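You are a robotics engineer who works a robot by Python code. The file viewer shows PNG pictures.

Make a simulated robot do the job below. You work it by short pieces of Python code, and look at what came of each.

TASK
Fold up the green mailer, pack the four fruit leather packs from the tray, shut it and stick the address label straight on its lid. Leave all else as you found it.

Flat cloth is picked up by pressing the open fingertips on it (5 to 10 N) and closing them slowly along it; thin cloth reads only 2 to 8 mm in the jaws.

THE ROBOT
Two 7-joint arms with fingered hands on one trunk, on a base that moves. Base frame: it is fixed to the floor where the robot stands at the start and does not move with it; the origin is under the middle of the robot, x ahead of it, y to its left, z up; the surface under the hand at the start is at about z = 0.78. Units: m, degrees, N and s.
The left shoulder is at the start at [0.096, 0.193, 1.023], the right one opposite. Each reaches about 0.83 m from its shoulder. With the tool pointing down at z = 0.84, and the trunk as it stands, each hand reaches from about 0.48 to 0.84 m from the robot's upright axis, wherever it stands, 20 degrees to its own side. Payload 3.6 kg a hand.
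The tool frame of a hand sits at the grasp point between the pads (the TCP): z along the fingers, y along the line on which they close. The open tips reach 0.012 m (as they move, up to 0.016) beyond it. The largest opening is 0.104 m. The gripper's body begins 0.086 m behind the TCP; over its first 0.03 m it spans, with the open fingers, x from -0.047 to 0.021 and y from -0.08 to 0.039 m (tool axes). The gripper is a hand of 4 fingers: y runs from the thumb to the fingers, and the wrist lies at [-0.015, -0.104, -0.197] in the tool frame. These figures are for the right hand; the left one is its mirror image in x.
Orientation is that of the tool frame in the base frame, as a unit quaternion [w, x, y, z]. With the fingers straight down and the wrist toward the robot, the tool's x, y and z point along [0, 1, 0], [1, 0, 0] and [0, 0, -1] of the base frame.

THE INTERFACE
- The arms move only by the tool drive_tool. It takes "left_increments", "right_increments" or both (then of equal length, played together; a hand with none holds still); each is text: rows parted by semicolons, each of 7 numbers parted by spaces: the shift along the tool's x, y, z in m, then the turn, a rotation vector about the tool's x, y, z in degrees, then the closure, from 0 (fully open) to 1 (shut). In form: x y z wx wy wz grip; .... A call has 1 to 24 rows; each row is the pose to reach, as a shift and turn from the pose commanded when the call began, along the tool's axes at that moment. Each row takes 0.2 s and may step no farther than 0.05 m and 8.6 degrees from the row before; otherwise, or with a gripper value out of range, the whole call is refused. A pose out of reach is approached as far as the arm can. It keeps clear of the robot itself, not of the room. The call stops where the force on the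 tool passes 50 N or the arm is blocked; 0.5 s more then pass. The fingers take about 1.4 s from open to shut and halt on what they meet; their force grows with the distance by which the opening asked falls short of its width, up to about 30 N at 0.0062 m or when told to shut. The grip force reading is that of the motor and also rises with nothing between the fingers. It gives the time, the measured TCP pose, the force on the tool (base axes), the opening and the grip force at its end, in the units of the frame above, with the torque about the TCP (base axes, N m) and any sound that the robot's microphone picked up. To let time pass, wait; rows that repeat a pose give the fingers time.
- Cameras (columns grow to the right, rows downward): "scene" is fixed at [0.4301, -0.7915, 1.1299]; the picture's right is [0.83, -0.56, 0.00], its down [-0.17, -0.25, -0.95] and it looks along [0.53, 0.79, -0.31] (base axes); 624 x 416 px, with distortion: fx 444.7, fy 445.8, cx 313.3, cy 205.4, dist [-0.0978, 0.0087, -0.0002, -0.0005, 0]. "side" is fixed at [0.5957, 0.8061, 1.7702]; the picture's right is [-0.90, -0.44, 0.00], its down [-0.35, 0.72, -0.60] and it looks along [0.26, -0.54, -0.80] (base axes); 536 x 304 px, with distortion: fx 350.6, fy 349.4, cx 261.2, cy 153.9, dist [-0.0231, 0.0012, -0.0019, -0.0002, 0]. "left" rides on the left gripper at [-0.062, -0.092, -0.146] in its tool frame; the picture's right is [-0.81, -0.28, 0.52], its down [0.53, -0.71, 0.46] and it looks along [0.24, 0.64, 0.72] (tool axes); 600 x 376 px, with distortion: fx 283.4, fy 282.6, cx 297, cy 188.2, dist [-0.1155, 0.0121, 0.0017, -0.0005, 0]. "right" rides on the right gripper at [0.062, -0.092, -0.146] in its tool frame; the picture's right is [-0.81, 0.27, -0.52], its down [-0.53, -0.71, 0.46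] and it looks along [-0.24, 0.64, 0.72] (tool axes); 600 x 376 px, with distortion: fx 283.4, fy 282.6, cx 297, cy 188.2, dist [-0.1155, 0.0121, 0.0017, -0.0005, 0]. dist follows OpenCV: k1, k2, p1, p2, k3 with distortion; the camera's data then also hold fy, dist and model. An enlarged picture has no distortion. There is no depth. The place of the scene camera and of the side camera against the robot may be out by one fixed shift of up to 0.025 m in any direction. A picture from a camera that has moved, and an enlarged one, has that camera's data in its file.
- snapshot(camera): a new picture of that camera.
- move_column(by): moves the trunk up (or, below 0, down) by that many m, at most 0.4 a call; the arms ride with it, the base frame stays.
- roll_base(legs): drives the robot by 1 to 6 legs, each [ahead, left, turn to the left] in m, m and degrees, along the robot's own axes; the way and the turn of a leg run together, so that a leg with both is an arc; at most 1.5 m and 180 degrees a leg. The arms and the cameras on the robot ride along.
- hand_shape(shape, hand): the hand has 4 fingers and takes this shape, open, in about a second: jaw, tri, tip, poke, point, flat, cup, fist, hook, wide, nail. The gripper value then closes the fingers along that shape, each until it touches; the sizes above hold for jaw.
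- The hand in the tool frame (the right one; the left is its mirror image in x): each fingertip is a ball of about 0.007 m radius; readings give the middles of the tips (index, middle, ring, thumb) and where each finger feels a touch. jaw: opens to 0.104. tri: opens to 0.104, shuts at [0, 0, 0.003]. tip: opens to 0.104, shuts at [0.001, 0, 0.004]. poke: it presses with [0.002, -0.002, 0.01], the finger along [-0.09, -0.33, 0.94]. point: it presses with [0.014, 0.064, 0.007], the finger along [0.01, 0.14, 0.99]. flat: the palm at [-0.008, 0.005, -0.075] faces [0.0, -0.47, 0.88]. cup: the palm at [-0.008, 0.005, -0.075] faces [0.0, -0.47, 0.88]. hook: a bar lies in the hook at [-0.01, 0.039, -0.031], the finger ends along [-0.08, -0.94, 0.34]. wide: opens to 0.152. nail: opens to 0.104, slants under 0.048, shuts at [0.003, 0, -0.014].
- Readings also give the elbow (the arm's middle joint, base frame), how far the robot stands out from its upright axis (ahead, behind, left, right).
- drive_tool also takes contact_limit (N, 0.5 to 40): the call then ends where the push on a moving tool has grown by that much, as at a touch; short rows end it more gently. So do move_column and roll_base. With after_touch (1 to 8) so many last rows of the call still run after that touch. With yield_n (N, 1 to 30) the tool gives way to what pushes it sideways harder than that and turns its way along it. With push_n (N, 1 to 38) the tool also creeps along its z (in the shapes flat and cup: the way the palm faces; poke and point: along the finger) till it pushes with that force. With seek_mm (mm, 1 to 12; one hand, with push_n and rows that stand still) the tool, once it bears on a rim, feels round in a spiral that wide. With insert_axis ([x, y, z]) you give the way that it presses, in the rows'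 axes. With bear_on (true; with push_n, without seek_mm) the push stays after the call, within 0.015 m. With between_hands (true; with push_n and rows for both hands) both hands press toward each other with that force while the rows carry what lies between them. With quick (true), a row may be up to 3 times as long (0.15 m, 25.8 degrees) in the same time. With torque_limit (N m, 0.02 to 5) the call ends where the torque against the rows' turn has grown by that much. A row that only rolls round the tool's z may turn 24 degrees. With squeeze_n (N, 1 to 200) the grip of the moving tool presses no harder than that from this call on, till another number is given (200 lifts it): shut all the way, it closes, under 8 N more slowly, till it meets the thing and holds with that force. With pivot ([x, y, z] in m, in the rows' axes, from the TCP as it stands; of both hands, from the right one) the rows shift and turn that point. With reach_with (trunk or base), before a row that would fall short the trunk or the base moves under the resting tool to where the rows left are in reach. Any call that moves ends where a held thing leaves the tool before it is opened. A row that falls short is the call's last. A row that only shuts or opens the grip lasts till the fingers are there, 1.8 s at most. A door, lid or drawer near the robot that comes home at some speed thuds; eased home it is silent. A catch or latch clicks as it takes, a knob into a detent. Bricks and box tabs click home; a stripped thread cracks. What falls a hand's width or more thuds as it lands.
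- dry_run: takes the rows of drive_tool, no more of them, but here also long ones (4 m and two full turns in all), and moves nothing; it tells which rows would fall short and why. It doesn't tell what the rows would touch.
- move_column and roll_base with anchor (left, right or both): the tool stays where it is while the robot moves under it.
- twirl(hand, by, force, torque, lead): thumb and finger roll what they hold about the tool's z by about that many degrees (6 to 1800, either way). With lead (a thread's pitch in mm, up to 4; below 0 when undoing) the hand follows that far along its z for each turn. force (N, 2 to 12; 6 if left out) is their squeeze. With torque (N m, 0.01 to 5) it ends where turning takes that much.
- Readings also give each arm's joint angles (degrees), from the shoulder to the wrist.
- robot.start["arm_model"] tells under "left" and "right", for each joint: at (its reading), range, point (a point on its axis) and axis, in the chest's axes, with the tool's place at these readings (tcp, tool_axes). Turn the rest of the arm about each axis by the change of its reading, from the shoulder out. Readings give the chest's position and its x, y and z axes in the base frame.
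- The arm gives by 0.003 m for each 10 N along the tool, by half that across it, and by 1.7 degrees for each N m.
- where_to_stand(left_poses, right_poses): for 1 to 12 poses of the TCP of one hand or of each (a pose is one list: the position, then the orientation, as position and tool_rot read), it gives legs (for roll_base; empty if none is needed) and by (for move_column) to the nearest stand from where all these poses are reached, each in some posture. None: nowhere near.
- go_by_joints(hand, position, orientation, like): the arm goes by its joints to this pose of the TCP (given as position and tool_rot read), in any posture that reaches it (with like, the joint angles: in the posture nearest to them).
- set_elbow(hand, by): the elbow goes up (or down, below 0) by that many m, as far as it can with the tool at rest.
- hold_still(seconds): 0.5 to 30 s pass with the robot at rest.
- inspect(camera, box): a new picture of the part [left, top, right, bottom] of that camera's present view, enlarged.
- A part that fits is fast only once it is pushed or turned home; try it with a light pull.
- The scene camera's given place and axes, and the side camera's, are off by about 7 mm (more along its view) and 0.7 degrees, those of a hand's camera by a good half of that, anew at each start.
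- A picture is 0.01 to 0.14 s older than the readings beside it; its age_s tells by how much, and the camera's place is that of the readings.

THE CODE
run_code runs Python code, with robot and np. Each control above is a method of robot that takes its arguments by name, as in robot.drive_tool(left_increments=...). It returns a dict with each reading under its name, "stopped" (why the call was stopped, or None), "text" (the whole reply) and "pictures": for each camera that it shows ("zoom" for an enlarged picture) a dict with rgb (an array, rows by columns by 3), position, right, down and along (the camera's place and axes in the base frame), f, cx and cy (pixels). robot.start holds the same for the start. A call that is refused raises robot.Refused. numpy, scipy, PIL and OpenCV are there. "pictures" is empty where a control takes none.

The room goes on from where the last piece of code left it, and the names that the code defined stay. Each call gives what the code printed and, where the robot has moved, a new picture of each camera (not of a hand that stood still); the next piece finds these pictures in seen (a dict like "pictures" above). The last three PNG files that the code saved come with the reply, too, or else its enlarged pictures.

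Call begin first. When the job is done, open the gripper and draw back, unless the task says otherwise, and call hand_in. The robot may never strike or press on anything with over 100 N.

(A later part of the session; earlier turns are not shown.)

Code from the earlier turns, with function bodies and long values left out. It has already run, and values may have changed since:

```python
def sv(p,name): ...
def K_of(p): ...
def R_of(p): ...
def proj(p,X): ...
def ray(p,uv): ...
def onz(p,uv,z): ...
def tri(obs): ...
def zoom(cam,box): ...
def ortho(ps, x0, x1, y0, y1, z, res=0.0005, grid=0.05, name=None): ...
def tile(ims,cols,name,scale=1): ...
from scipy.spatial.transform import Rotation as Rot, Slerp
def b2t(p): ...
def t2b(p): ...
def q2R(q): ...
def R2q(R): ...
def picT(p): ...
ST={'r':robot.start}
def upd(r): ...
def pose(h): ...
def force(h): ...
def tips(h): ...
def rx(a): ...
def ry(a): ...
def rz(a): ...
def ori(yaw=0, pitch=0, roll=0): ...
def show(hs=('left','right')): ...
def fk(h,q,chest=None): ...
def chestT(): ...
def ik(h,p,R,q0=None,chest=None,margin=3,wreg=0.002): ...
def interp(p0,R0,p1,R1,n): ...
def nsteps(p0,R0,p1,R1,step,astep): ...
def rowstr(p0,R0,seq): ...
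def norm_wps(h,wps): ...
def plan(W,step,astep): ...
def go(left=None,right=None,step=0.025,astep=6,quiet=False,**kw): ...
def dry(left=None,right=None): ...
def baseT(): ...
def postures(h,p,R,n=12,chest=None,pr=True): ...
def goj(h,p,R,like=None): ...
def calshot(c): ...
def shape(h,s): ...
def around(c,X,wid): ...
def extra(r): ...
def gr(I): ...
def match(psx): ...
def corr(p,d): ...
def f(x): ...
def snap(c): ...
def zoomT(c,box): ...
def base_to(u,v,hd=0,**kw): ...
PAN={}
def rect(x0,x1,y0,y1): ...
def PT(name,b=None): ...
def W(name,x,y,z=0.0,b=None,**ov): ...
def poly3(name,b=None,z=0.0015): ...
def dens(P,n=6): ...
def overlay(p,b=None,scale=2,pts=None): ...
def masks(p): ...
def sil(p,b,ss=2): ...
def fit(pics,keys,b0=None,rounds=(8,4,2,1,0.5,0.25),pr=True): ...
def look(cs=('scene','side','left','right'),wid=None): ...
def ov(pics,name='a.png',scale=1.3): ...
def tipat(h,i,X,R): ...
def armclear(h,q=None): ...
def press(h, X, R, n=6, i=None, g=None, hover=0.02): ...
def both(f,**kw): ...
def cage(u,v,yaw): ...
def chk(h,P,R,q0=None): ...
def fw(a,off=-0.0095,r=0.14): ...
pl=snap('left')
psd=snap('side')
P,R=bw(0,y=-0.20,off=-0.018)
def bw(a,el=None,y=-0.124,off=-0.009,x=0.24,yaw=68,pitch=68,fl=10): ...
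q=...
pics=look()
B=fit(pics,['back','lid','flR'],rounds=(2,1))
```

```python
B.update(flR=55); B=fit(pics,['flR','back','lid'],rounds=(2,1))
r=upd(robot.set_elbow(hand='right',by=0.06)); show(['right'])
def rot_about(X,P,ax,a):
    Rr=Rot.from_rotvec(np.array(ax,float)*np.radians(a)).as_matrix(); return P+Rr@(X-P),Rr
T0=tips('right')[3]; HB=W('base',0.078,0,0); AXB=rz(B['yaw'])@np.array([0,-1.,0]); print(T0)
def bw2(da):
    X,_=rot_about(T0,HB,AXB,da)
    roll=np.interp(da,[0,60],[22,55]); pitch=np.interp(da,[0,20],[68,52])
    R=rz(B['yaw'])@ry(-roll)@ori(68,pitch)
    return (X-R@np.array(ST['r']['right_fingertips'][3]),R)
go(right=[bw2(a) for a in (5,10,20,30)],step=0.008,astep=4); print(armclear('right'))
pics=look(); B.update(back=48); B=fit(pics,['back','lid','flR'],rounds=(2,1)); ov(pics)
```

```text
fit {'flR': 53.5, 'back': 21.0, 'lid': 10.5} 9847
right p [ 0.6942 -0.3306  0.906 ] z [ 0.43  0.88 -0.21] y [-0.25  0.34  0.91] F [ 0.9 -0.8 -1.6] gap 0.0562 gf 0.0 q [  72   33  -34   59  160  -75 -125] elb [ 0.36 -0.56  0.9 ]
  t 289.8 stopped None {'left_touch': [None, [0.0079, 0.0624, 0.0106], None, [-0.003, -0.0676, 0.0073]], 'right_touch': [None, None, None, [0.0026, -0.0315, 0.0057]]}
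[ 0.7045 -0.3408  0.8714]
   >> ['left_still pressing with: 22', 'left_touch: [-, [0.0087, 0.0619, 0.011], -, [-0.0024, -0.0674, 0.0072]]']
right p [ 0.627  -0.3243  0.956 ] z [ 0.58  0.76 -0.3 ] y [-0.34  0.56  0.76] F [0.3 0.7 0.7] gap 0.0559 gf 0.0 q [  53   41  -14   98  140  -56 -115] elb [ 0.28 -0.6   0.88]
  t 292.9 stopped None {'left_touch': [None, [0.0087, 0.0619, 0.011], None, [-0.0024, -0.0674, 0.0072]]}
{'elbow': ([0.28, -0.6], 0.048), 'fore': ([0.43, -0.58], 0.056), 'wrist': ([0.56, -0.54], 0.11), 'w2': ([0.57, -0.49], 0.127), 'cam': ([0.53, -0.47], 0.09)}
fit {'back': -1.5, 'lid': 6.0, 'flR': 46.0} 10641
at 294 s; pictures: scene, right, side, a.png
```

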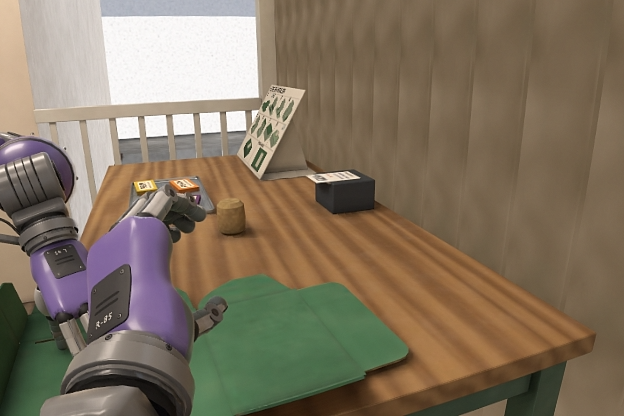

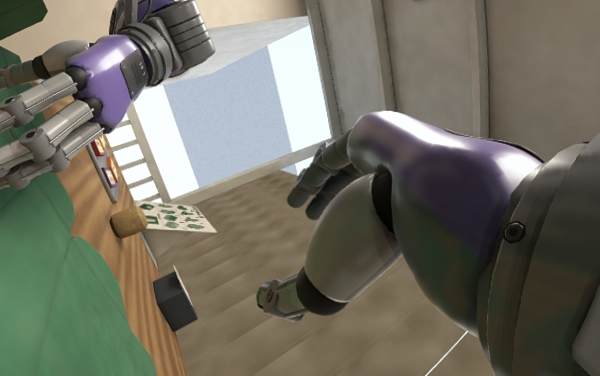

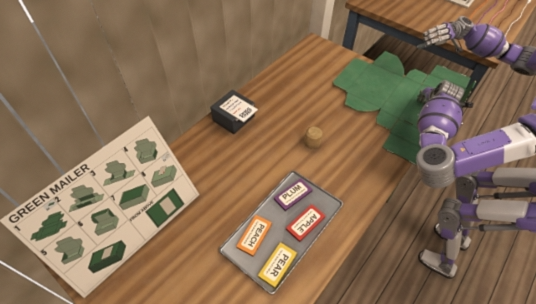

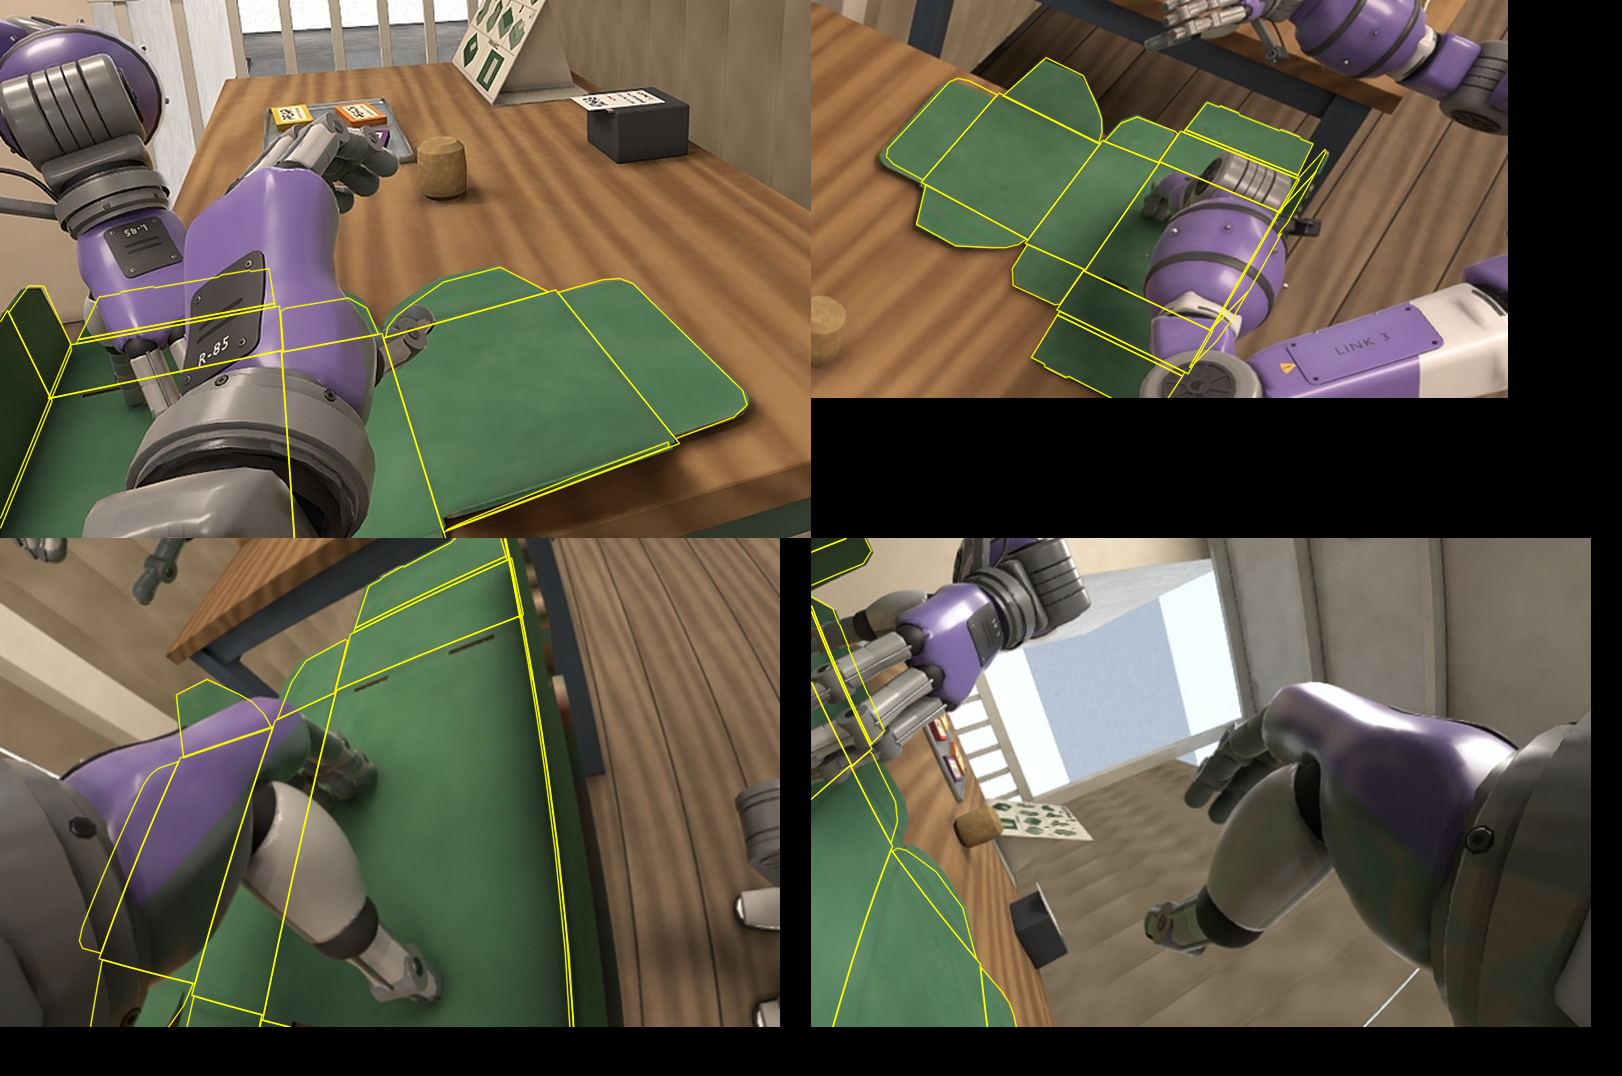

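```python
B.update(back=2,lid=2)
PAN['tuck']=('lid',(0.308,0),(0,-1,0),[(0.308,-0.106),(0.361,-0.106),(0.371,-0.102),(0.377,-0.091),(0.377,0.091),(0.371,0.102),(0.361,0.106),(0.308,0.106)])
R=ori(60,50)
go(right=[([0.68,-0.38,0.96],ori(60,45)),([0.76,-0.40,0.86],R)]); print(armclear('right'))
pics=[zoomT('scene',[180,250,430,416]),around('side',[0.7,-0.25,0.8],130),snap('left'),snap('right')]
B=fit(pics,['back','lid','flR','u','v','yaw'],rounds=(1,0.4)); ov(pics)
tile([pics[0],zoomT('right',[50,150,350,340])],2,'b.png')
```

```text
>> ['left_still pressing with: 22', 'left_touch: [-, [0.0081, 0.0622, 0.0108], -, [-0.0035, -0.0673, 0.0073]]']
right p [ 0.7609 -0.4007  0.8602] z [ 0.38  0.67 -0.64] y [0.32 0.56 0.77] F [ 0.4 -0.6 -0.4] gap 0.0559 gf 0.0 q [ 78  36 -31  53 134 -61 -90] elb [ 0.38 -0.57  0.93]
  t 299.1 stopped None {'left_touch': [None, [0.0081, 0.0622, 0.0108], None, [-0.0035, -0.0673, 0.0073]]}
{'elbow': ([0.38, -0.57], 0.099), 'fore': ([0.53, -0.6], 0.06), 'wrist': ([0.66, -0.6], 0.072), 'w2': ([0.69, -0.55], 0.074), 'cam': ([0.62, -0.52], 0.079)}
fit {'back': 0.5, 'lid': 2, 'flR': 45.1, 'u': 0.485, 'v': -0.2215, 'yaw': 3.3} 11402
at 302 s; pictures: scene, right, side, a.png, b.png
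```

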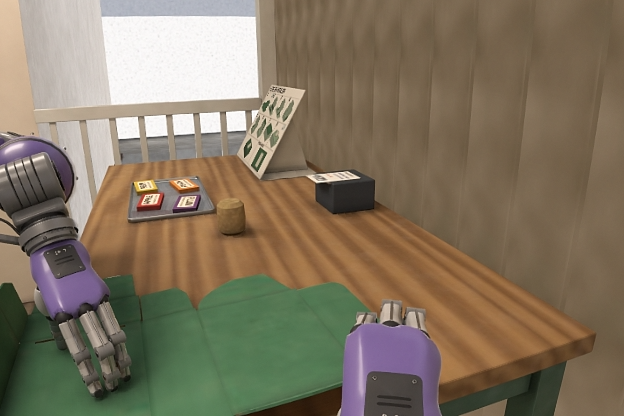

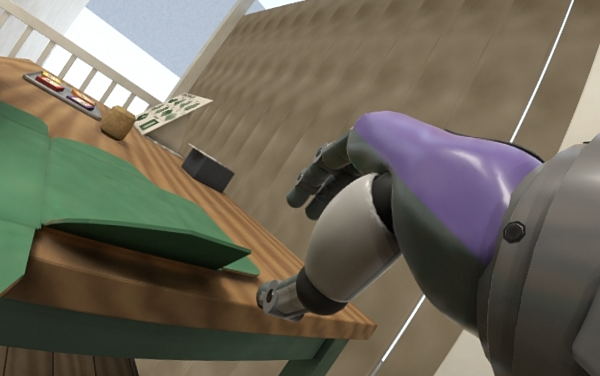

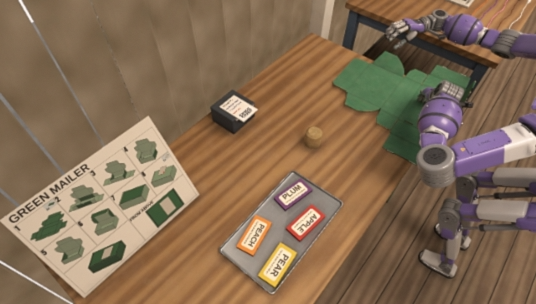

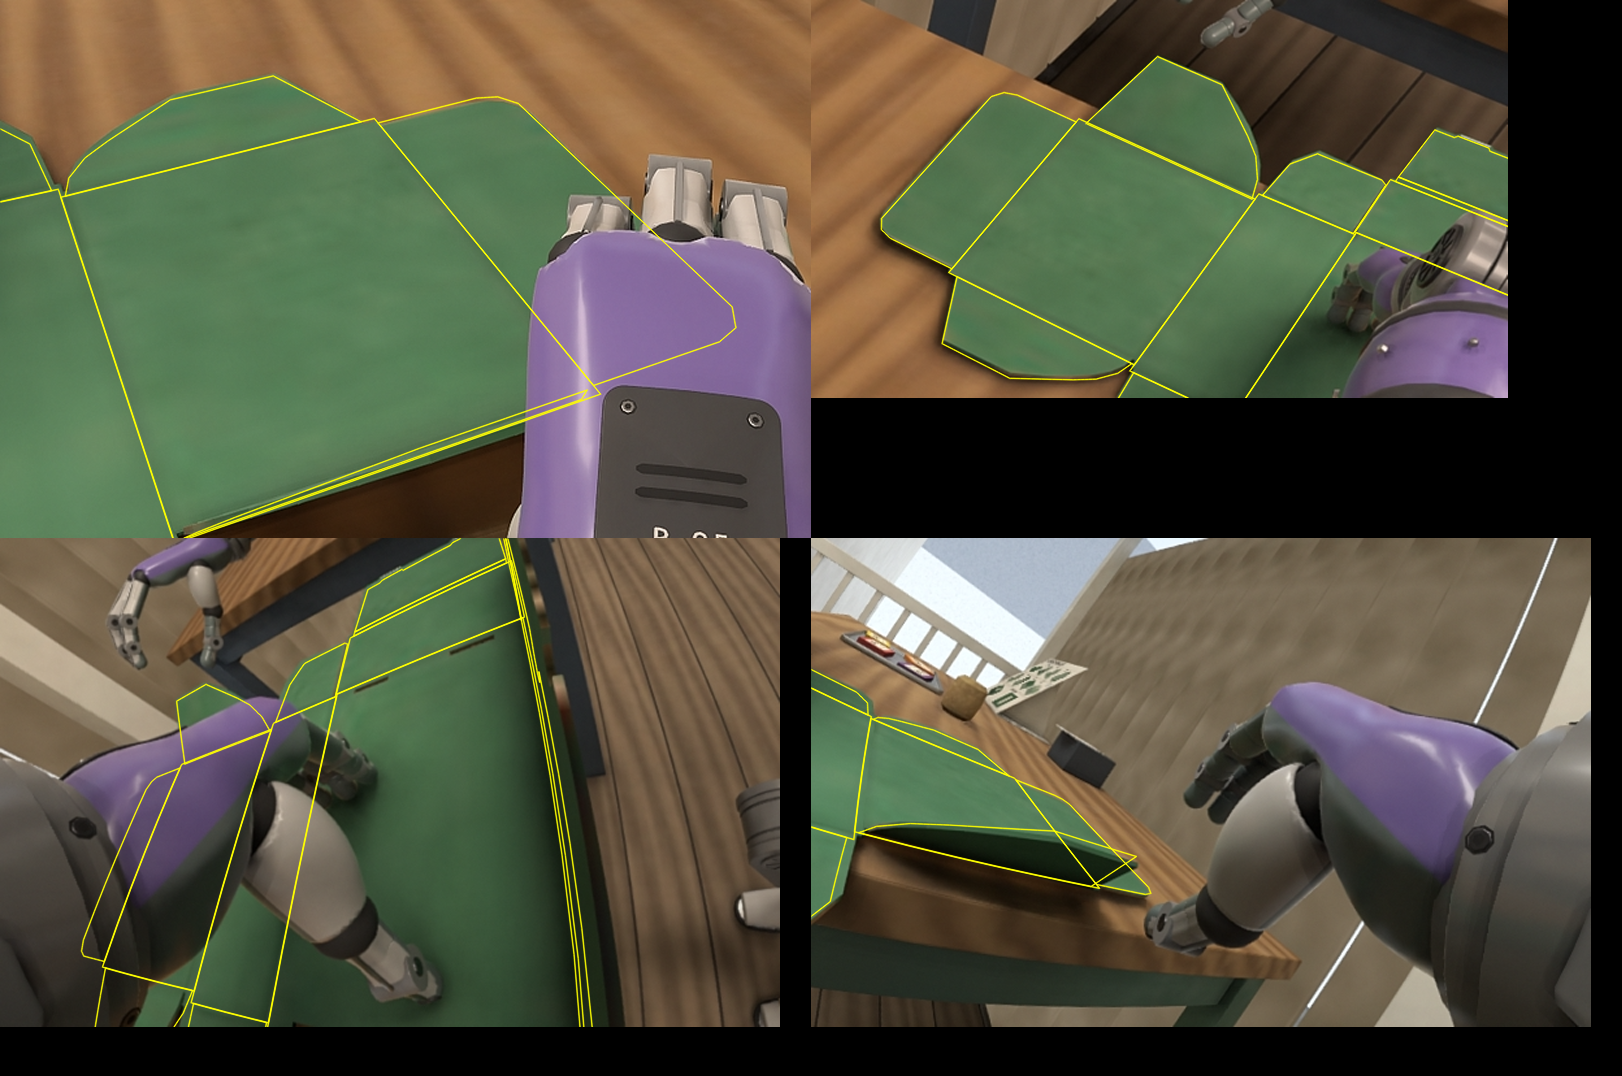

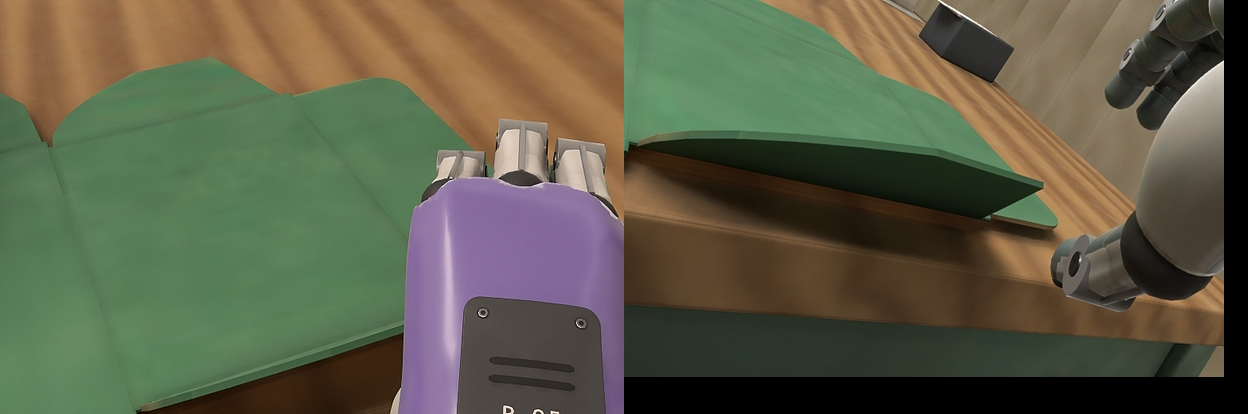

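```python
p,R=pose('left'); go(left=(p+[0,0,0.015],R),quiet=True); 
go(left=([0.49,-0.187,0.90],None),right=([0.72,-0.40,0.93],ori(62,45)),quiet=True)
base_to(0.115,-0.225,10,anchor='both')
r=upd(robot.set_elbow(hand='right',by=0.07)); show()
pics=look(); B=fit(pics,['u','v','yaw','lid'],rounds=(1,0.4))
press('left',W('base',0.005,0.04,0.0135),ori(-60,1.5),n=22)
def th(x,y,z,yaw=72,pitch=46):
    R=rz(B['yaw'])@ori(yaw,pitch); X=W('base',x,y,0); X[2]=z
    return (X-R@np.array(ST['r']['right_fingertips'][3]),R)
go(right=th(0.285,-0.185,0.85)); print(armclear('right'))
go(right=th(0.285,-0.175,0.795),step=0.012,contact_limit=4); print(armclear('right'))
go(right=[th(0.285,-0.14,0.7905),th(0.285,-0.104,0.7895)],step=0.005,contact_limit=5); print(tips('right')[3])
ov(look())
```

```text
base [ 0.1151 -0.2257  9.9   ] None []
left p [ 0.4924 -0.1858  0.8992] z [ 0.02 -0.02 -1.  ] y [ 0.45 -0.89  0.03] F [ 0.8 -0.1 -0.5] gap 0.0954 gf 0.2 q [102  37 -69 132  70 -70  19] elb [0.38 0.19 1.01]
right p [ 0.7207 -0.3987  0.9298] z [ 0.33  0.62 -0.71] y [0.33 0.63 0.71] F [0.1 0.1 0.1] gap 0.0559 gf 0.1 q [ 71  75 -45  92 162 -39 -89] elb [ 0.36 -0.68  1.03]
  t 310.2 stopped None {}
fit {'u': 0.4866, 'v': -0.2221, 'yaw': 3.3, 'lid': -0.1} 3255
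   >> ['left_touch: [-, [0.0069, 0.0616, 0.0112], -, [0.0002, -0.0601, 0.0077]]']
   STOPPED stopped in row 9 (left hand): the force on the tool changed by as much as was asked; the commanded pose now lies on the row's line, as far along as the tool got
   >> ['left_still pressing with: 22', 'left_touch: [-, [0.0094, 0.0607, 0.0107], -, [-0.0032, -0.0655, 0.007]]']
left p [ 0.4902 -0.1833  0.7918] z [ 0.02 -0.03 -1.  ] y [ 0.5  -0.87  0.03] F [-2.2  2.1 21.6] gap 0.0931 gf 0.1 q [ 88  39 -76 129  52 -62  17] elb [0.35 0.19 0.96]
  t 317.5 stopped None {'left_touch': [None, [0.0094, 0.0607, 0.0107], None, [-0.0032, -0.0655, 0.007]]}
   >> ['left_still pressing with: 22', 'left_touch: [-, [0.0089, 0.0622, 0.0111], -, [-0.0032, -0.0647, 0.0065]]']
right p [ 0.7886 -0.3678  0.8757] z [ 0.19  0.69 -0.7 ] y [0.17 0.67 0.72] F [-0.  -0.4 -0.6] gap 0.0559 gf 0.1 q [ 85  45 -42  48 142 -72 -92] elb [ 0.46 -0.57  0.97]
  t 319.8 stopped None {'left_touch': [None, [0.0089, 0.0622, 0.0111], None, [-0.0032, -0.0647, 0.0065]]}
{'elbow': ([0.46, -0.57], 0.138), 'fore': ([0.61, -0.59], 0.098), 'wrist': ([0.75, -0.58], 0.104), 'w2': ([0.76, -0.53], 0.103), 'cam': ([0.69, -0.52], 0.107)}
   >> ['left_still pressing with: 22', 'left_touch: [-, [0.0089, 0.0627, 0.0115], -, [-0.0035, -0.0651, 0.0069]]']
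right p [ 0.7866 -0.3583  0.8241] z [ 0.18  0.7  -0.69] y [0.18 0.67 0.72] F [-0.8  0.4  0.7] gap 0.0559 gf 0.0 q [ 83  39 -40  39 140 -75 -99] elb [ 0.47 -0.54  0.95]
  t 322.6 stopped None {'left_touch': [None, [0.0089, 0.0627, 0.0115], None, [-0.0035, -0.0651, 0.0069]]}
{'elbow': ([0.47, -0.54], 0.12), 'fore': ([0.61, -0.57], 0.061), 'wrist': ([0.75, -0.57], 0.052), 'w2': ([0.76, -0.52], 0.05), 'cam': ([0.68, -0.51], 0.055)}
   >> ['left_still pressing with: 22', 'left_touch: [-, [0.0088, 0.063, 0.0113], -, [-0.0027, -0.0648, 0.0062]]', 'right_touch: [-, -, -, [0.0107, -0.0298, -0.0587]]']
   STOPPED stopped in row 16 (right hand): the force on the tool changed by as much as was asked; the commanded pose now lies on the row's line, as far along as the tool got
right p [ 0.7845 -0.2995  0.8182] z [ 0.19  0.69 -0.7 ] y [0.17 0.67 0.72] F [-0.6 -0.1 -0.1] gap 0.057 gf 0.0 q [ 80  38 -42  49 140 -65 -96] elb [ 0.46 -0.54  0.94]
  t 326.4 stopped stopped in row 16 (right hand): the force on the tool changed by as much as was asked; the commanded pose now lies on the row's line, as far along as the tool got {'left_touch': [None, [0.0088, 0.063, 0.0113], None, [-0.0027, -0.0648, 0.0062]], 'right_touch': [None, None, None, [0.0107, -0.0298, -0.0587]]}
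[ 0.7791 -0.3218  0.7904]
at 327 s; pictures: scene, right, left, side, a.png
```

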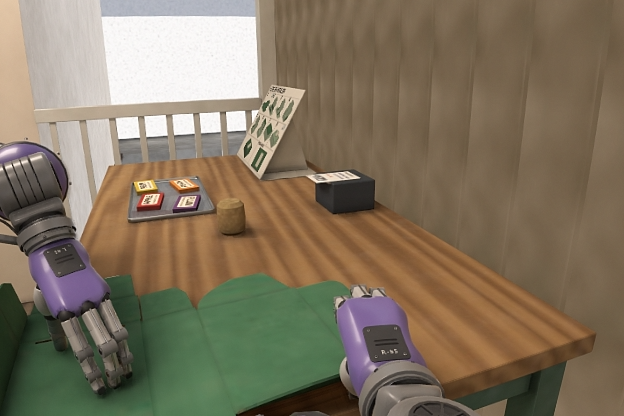

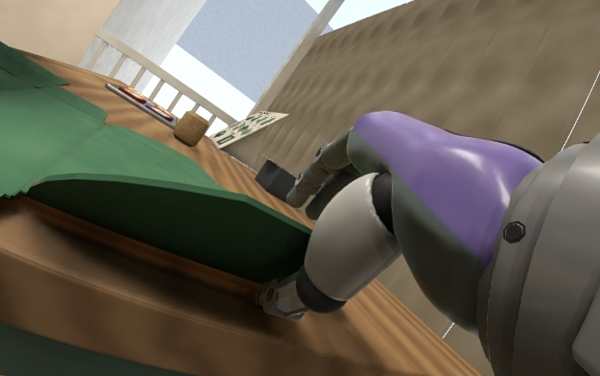

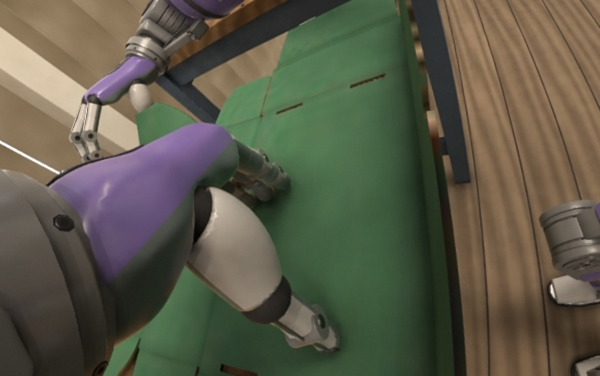

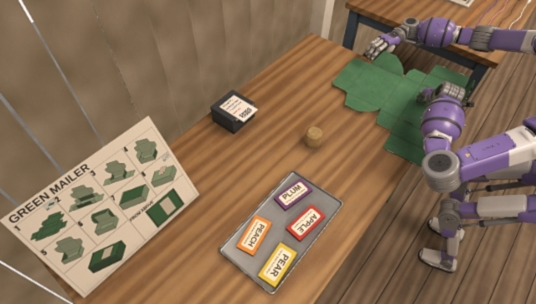

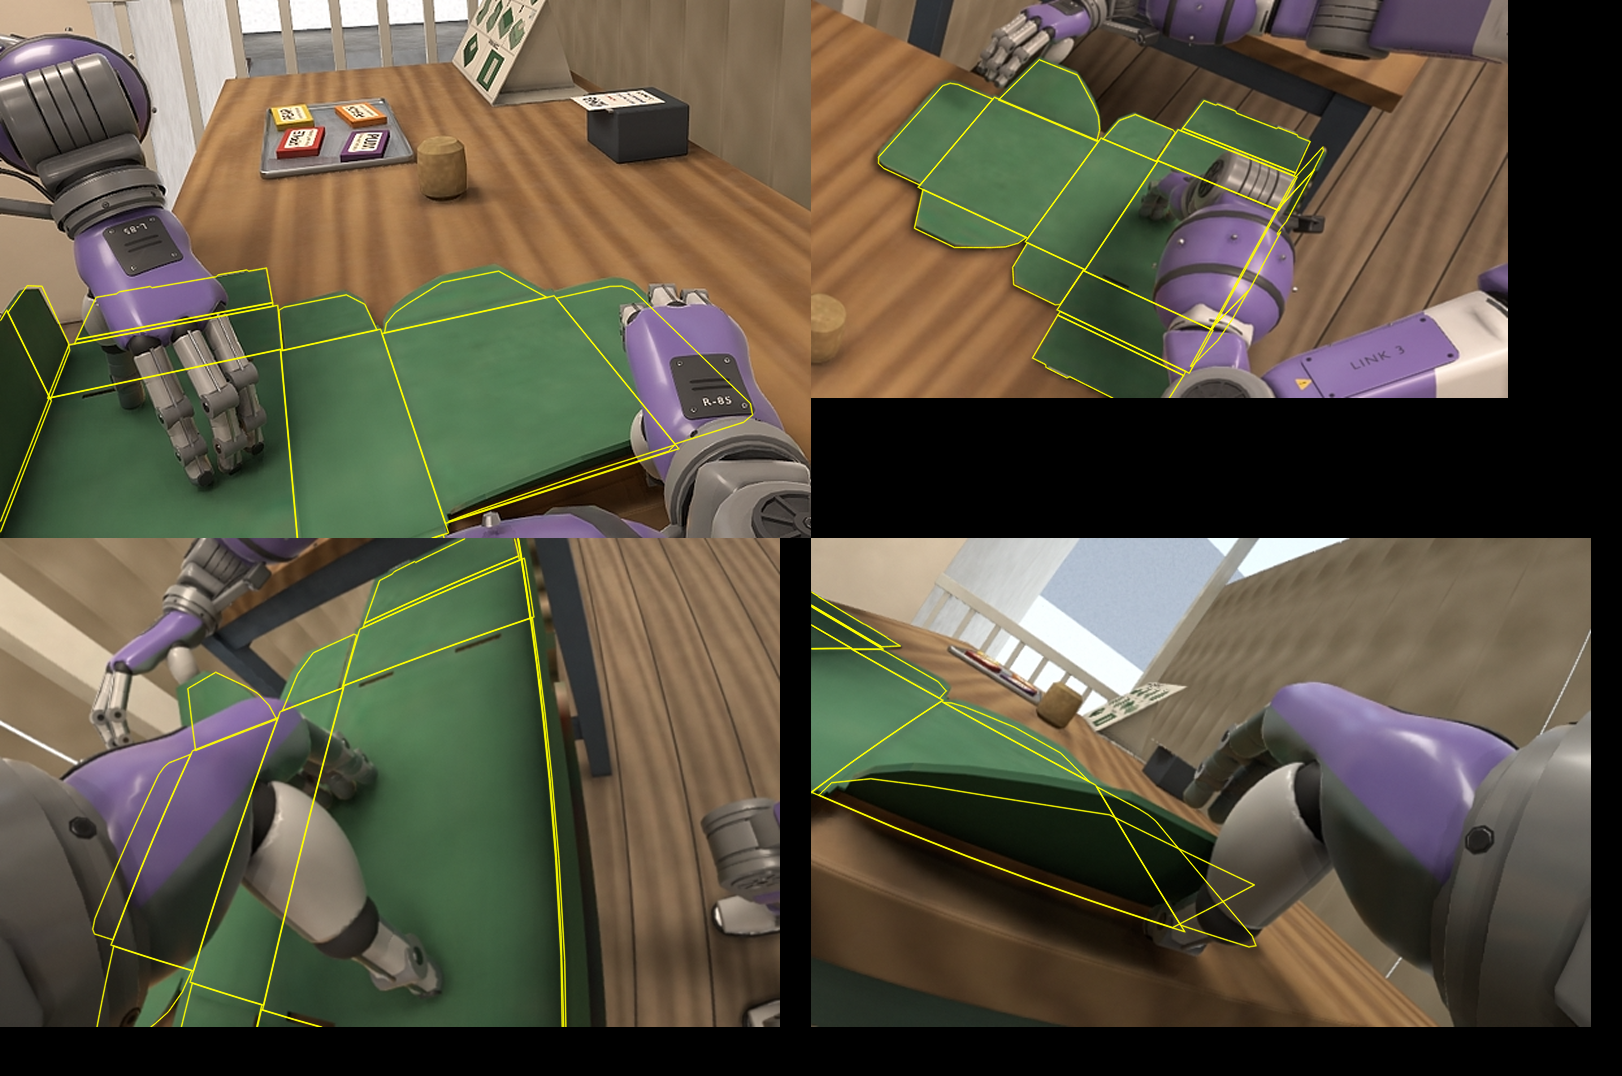

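```python
go(right=[th(0.29,-0.106,0.791,pitch=51),th(0.303,-0.098,0.791,pitch=52),th(0.318,-0.09,0.792,pitch=52),th(0.318,-0.078,0.795,pitch=52)],step=0.004,contact_limit=8); print(tips('right')[3]); print(armclear('right'))
pics=look(); B.update(back=3,lid=2); B=fit(pics,['back','lid','flR'],rounds=(1,0.4)); ov(pics)
tile([around('side',tips('right')[3],90),zoomT('right',[150,200,400,356])],2,'b.png')
```

```text
>> ['left_still pressing with: 22', 'left_touch: [-, [0.0091, 0.0609, 0.0102], -, [-0.0014, -0.0647, 0.0067]]', 'right_touch: [-, -, -, [0.0033, -0.0368, -0.0249]]']
right p [ 0.8121 -0.2663  0.8254] z [ 0.19  0.76 -0.62] y [0.15 0.6  0.79] F [ 3.7 -5.6  1.2] gap 0.0587 gf 0.0 q [  88   25  -37   27  138  -74 -104] elb [ 0.49 -0.47  0.95]
  t 332.9 stopped None {'left_touch': [None, [0.0091, 0.0609, 0.0102], None, [-0.0014, -0.0647, 0.0067]], 'right_touch': [None, None, None, [0.0033, -0.0368, -0.0249]]}
[ 0.8079 -0.2869  0.7932]
{'elbow': ([0.5, -0.47], 0.118), 'fore': ([0.64, -0.49], 0.048), 'wrist': ([0.77, -0.48], 0.031), 'w2': ([0.79, -0.43], 0.035), 'cam': ([0.71, -0.42], 0.039)}
fit {'back': 7.5, 'lid': 2, 'flR': 46.0} 8489
at 336 s; pictures: scene, right, side, a.png, b.png
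```

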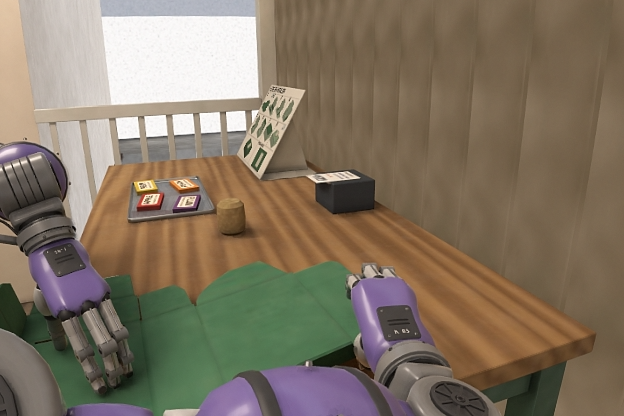

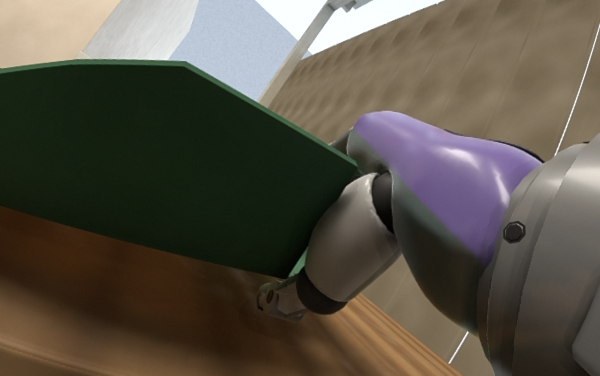

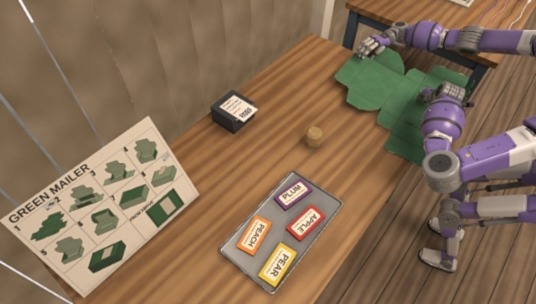

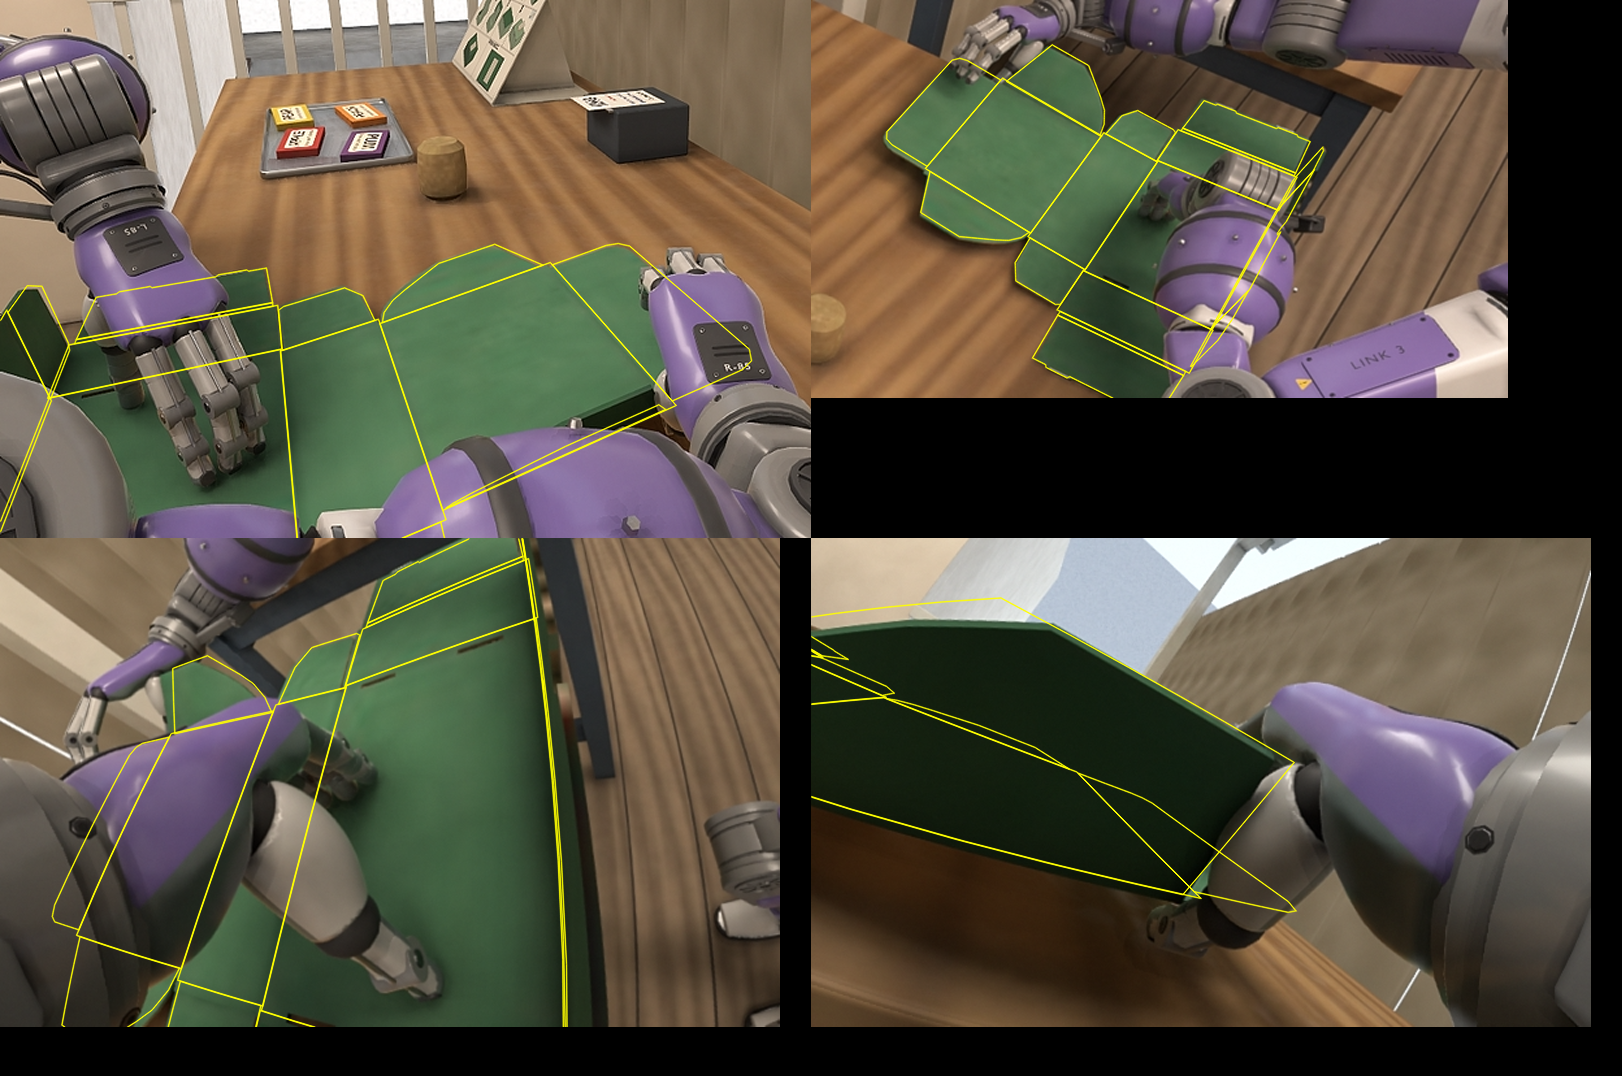

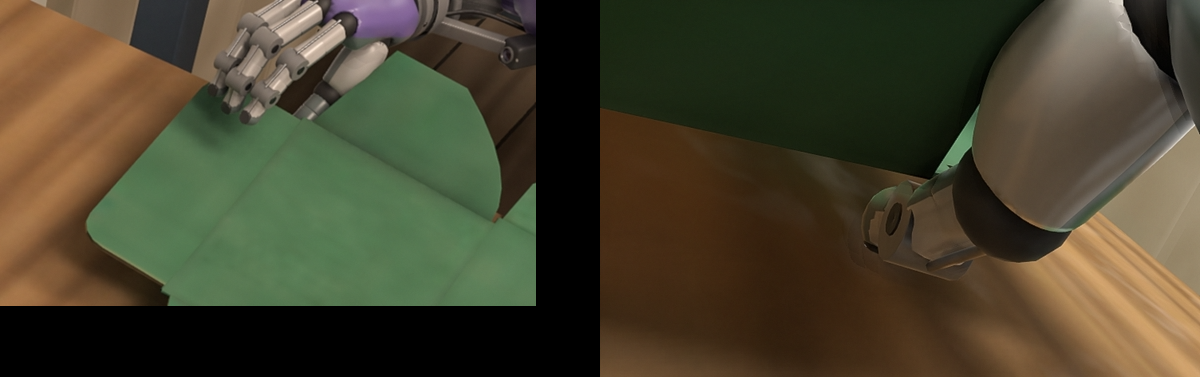

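```python
def bw3(a,y=-0.086,off=-0.014,x=0.314,yaw=72,pitch=None):
    el=np.clip(a/27,0,1)*16
    X=W('lid',x,y,off,back=a,lid=el)
    roll=np.interp(a+el,[10,30,90],[0,14,60]); pitch=np.interp(a,[7,20],[53,62]) if pitch is None else pitch
    R=rz(B['yaw'])@ry(-roll)@ori(yaw,pitch)
    return (X-R@np.array([0,-0.036,0.003]),R)
go(right=[bw3(a) for a in (8,12,20,30)],step=0.008,astep=4); print(armclear('right'))
pics=look(); B.update(back=30,lid=16); B=fit(pics,['back','lid','tuck','flR'],rounds=(2,1)); ov(pics)
```

```text
>> ['left_still pressing with: 22', 'left_touch: [-, [0.0091, 0.0626, 0.0116], -, [-0.0031, -0.0648, 0.0069]]', 'right_touch: [-, -, -, [0.004, -0.0363, -0.0227]]']
right p [ 0.7436 -0.2753  0.9539] z [ 0.41  0.86 -0.3 ] y [-0.29  0.43  0.86] F [ 1.2 -1.1 -1.2] gap 0.0563 gf 0.0 q [  66   34  -14   74  140  -67 -110] elb [ 0.42 -0.54  0.89]
  t 342.7 stopped None {'left_touch': [None, [0.0091, 0.0626, 0.0116], None, [-0.0031, -0.0648, 0.0069]], 'right_touch': [None, None, None, [0.004, -0.0363, -0.0227]]}
{'elbow': ([0.42, -0.54], 0.059), 'fore': ([0.57, -0.52], 0.051), 'wrist': ([0.71, -0.49], 0.094), 'w2': ([0.71, -0.44], 0.114), 'cam': ([0.66, -0.42], 0.087)}
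fit {'back': 30, 'lid': 19.0, 'tuck': -7.5, 'flR': 40.0} 9763
at 344 s; pictures: scene, right, side, a.png
```

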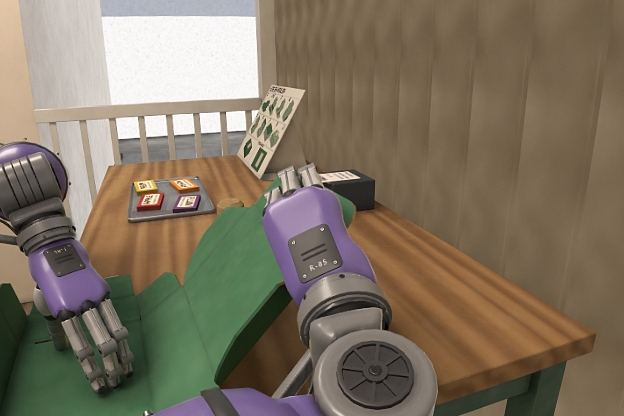

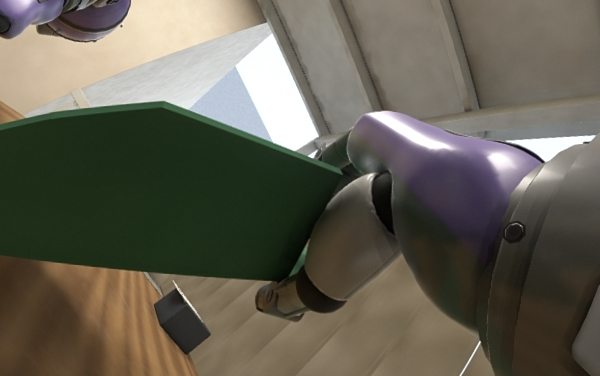

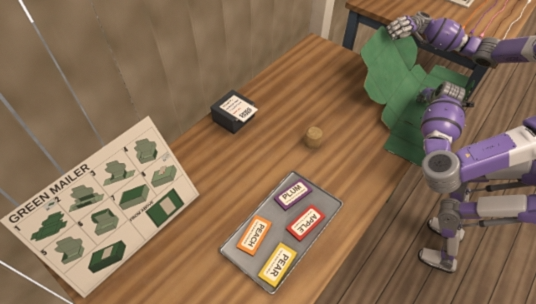

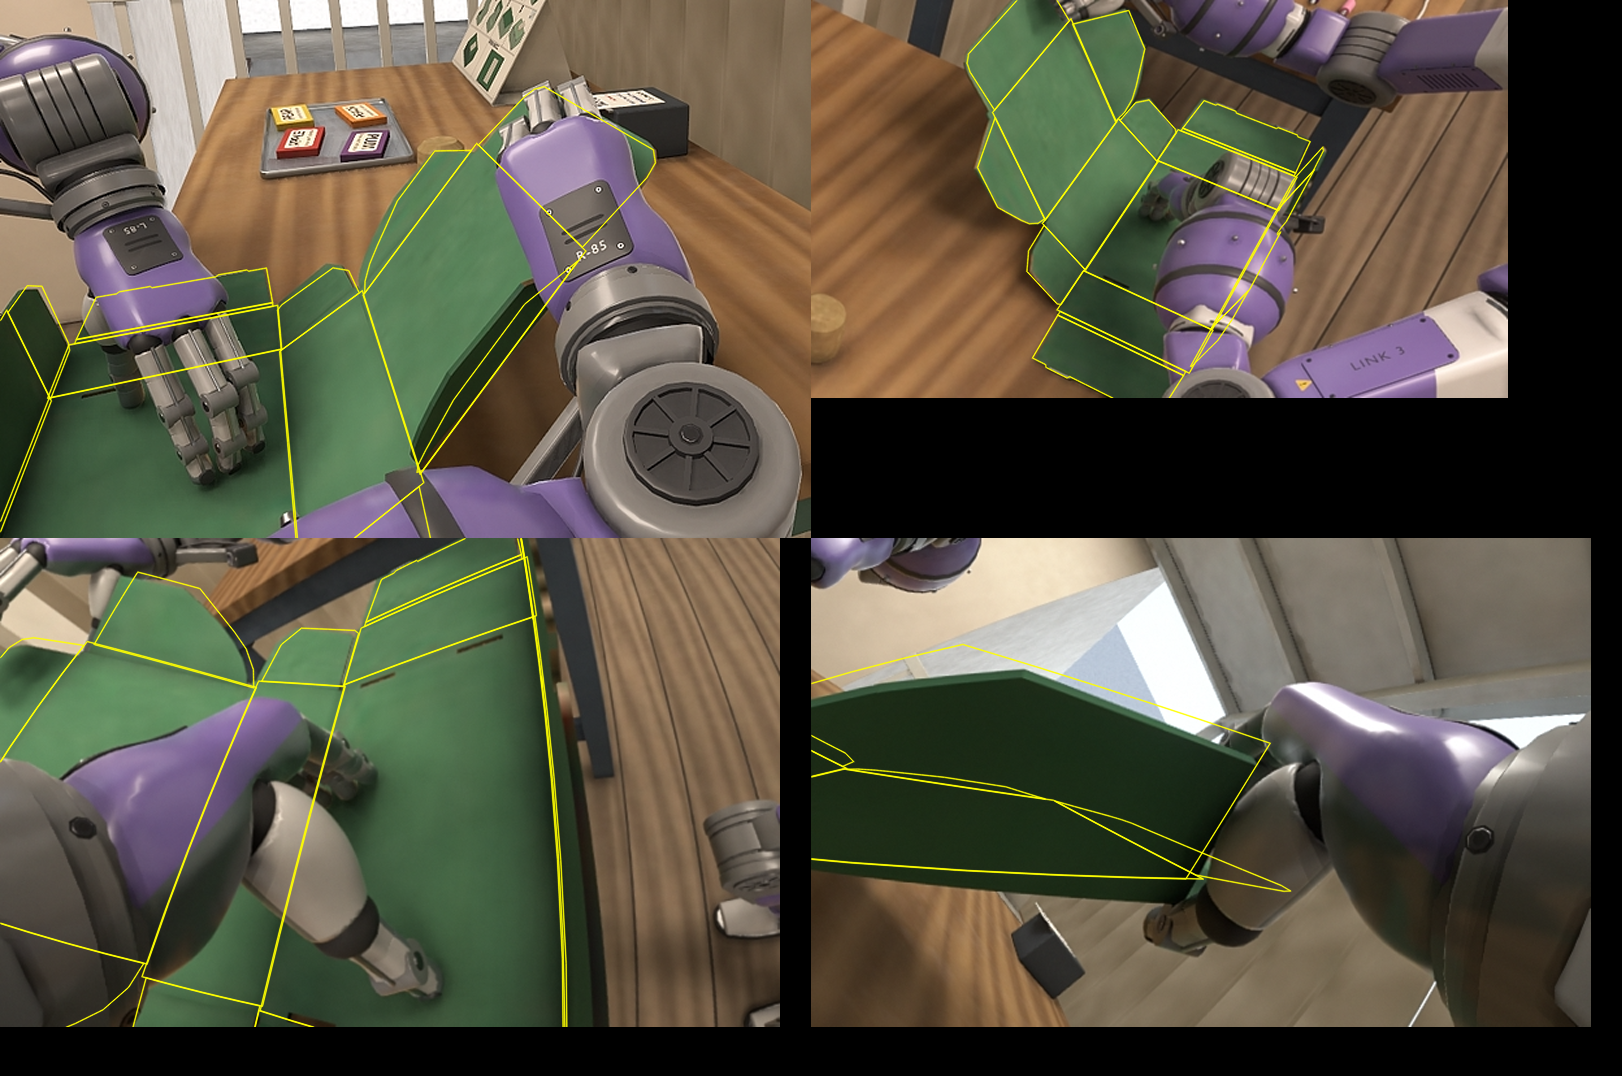

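```python
go(right=[bw3(a) for a in (38,46,55)],step=0.008,astep=4); print(armclear('right'))
go(right=[bw3(a) for a in (63,71,80)],step=0.008,astep=4); print(armclear('right'))
def look(cs=('scene','side','left','right')):
    c0=np.array([B['u']+0.05,B['v'],0.88])
    return [around(c,c0,{'scene':520,'side':240}[c]) if c in('scene','side') else snap(c) for c in cs]
pics=look(); B.update(back=80,lid=18,tuck=0); B=fit(pics[:3],['back','lid','tuck','flR'],rounds=(2,1)); ov(pics)
```

```text
>> ['left_still pressing with: 22', 'left_touch: [-, [0.0089, 0.0625, 0.0111], -, [-0.0032, -0.0655, 0.0066]]', 'right_touch: [-, -, -, [0.004, -0.0358, -0.019]]']
right p [ 0.6576 -0.2848  1.0144] z [ 0.48  0.86 -0.14] y [-0.55  0.42  0.73] F [ 0.8 -1.8 -1.8] gap 0.0585 gf 0.1 q [  52   39   -3  100  142  -62 -118] elb [ 0.37 -0.57  0.88]
  t 349.1 stopped None {'left_touch': [None, [0.0089, 0.0625, 0.0111], None, [-0.0032, -0.0655, 0.0066]], 'right_touch': [None, None, None, [0.004, -0.0358, -0.019]]}
{'elbow': ([0.37, -0.57], 0.044), 'fore': ([0.51, -0.54], 0.071), 'wrist': ([0.63, -0.5], 0.143), 'w2': ([0.63, -0.45], 0.165), 'cam': ([0.59, -0.43], 0.122)}
   >> ['left_still pressing with: 22', 'left_touch: [-, [0.009, 0.0622, 0.0107], -, [-0.0021, -0.065, 0.0073]]', 'right_touch: [-, -, -, [0.0048, -0.0413, -0.0168]]']
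right p [ 0.5531 -0.291   1.0367] z [ 0.49  0.87 -0.  ] y [-0.72  0.41  0.56] F [ 0.7 -1.6  1. ] gap 0.0569 gf 0.0 q [  33   38   11  121  143  -63 -126] elb [ 0.29 -0.59  0.86]
  t 352.6 stopped None {'left_touch': [None, [0.009, 0.0622, 0.0107], None, [-0.0021, -0.065, 0.0073]], 'right_touch': [None, None, None, [0.0048, -0.0413, -0.0168]]}
{'elbow': ([0.29, -0.59], 0.023), 'fore': ([0.43, -0.55], 0.069), 'wrist': ([0.54, -0.51], 0.156), 'w2': ([0.54, -0.46], 0.179), 'cam': ([0.52, -0.44], 0.129)}
fit {'back': 83.0, 'lid': 12.0, 'tuck': 1.5, 'flR': 37.0} 6835
at 354 s; pictures: scene, right, side, a.png
```

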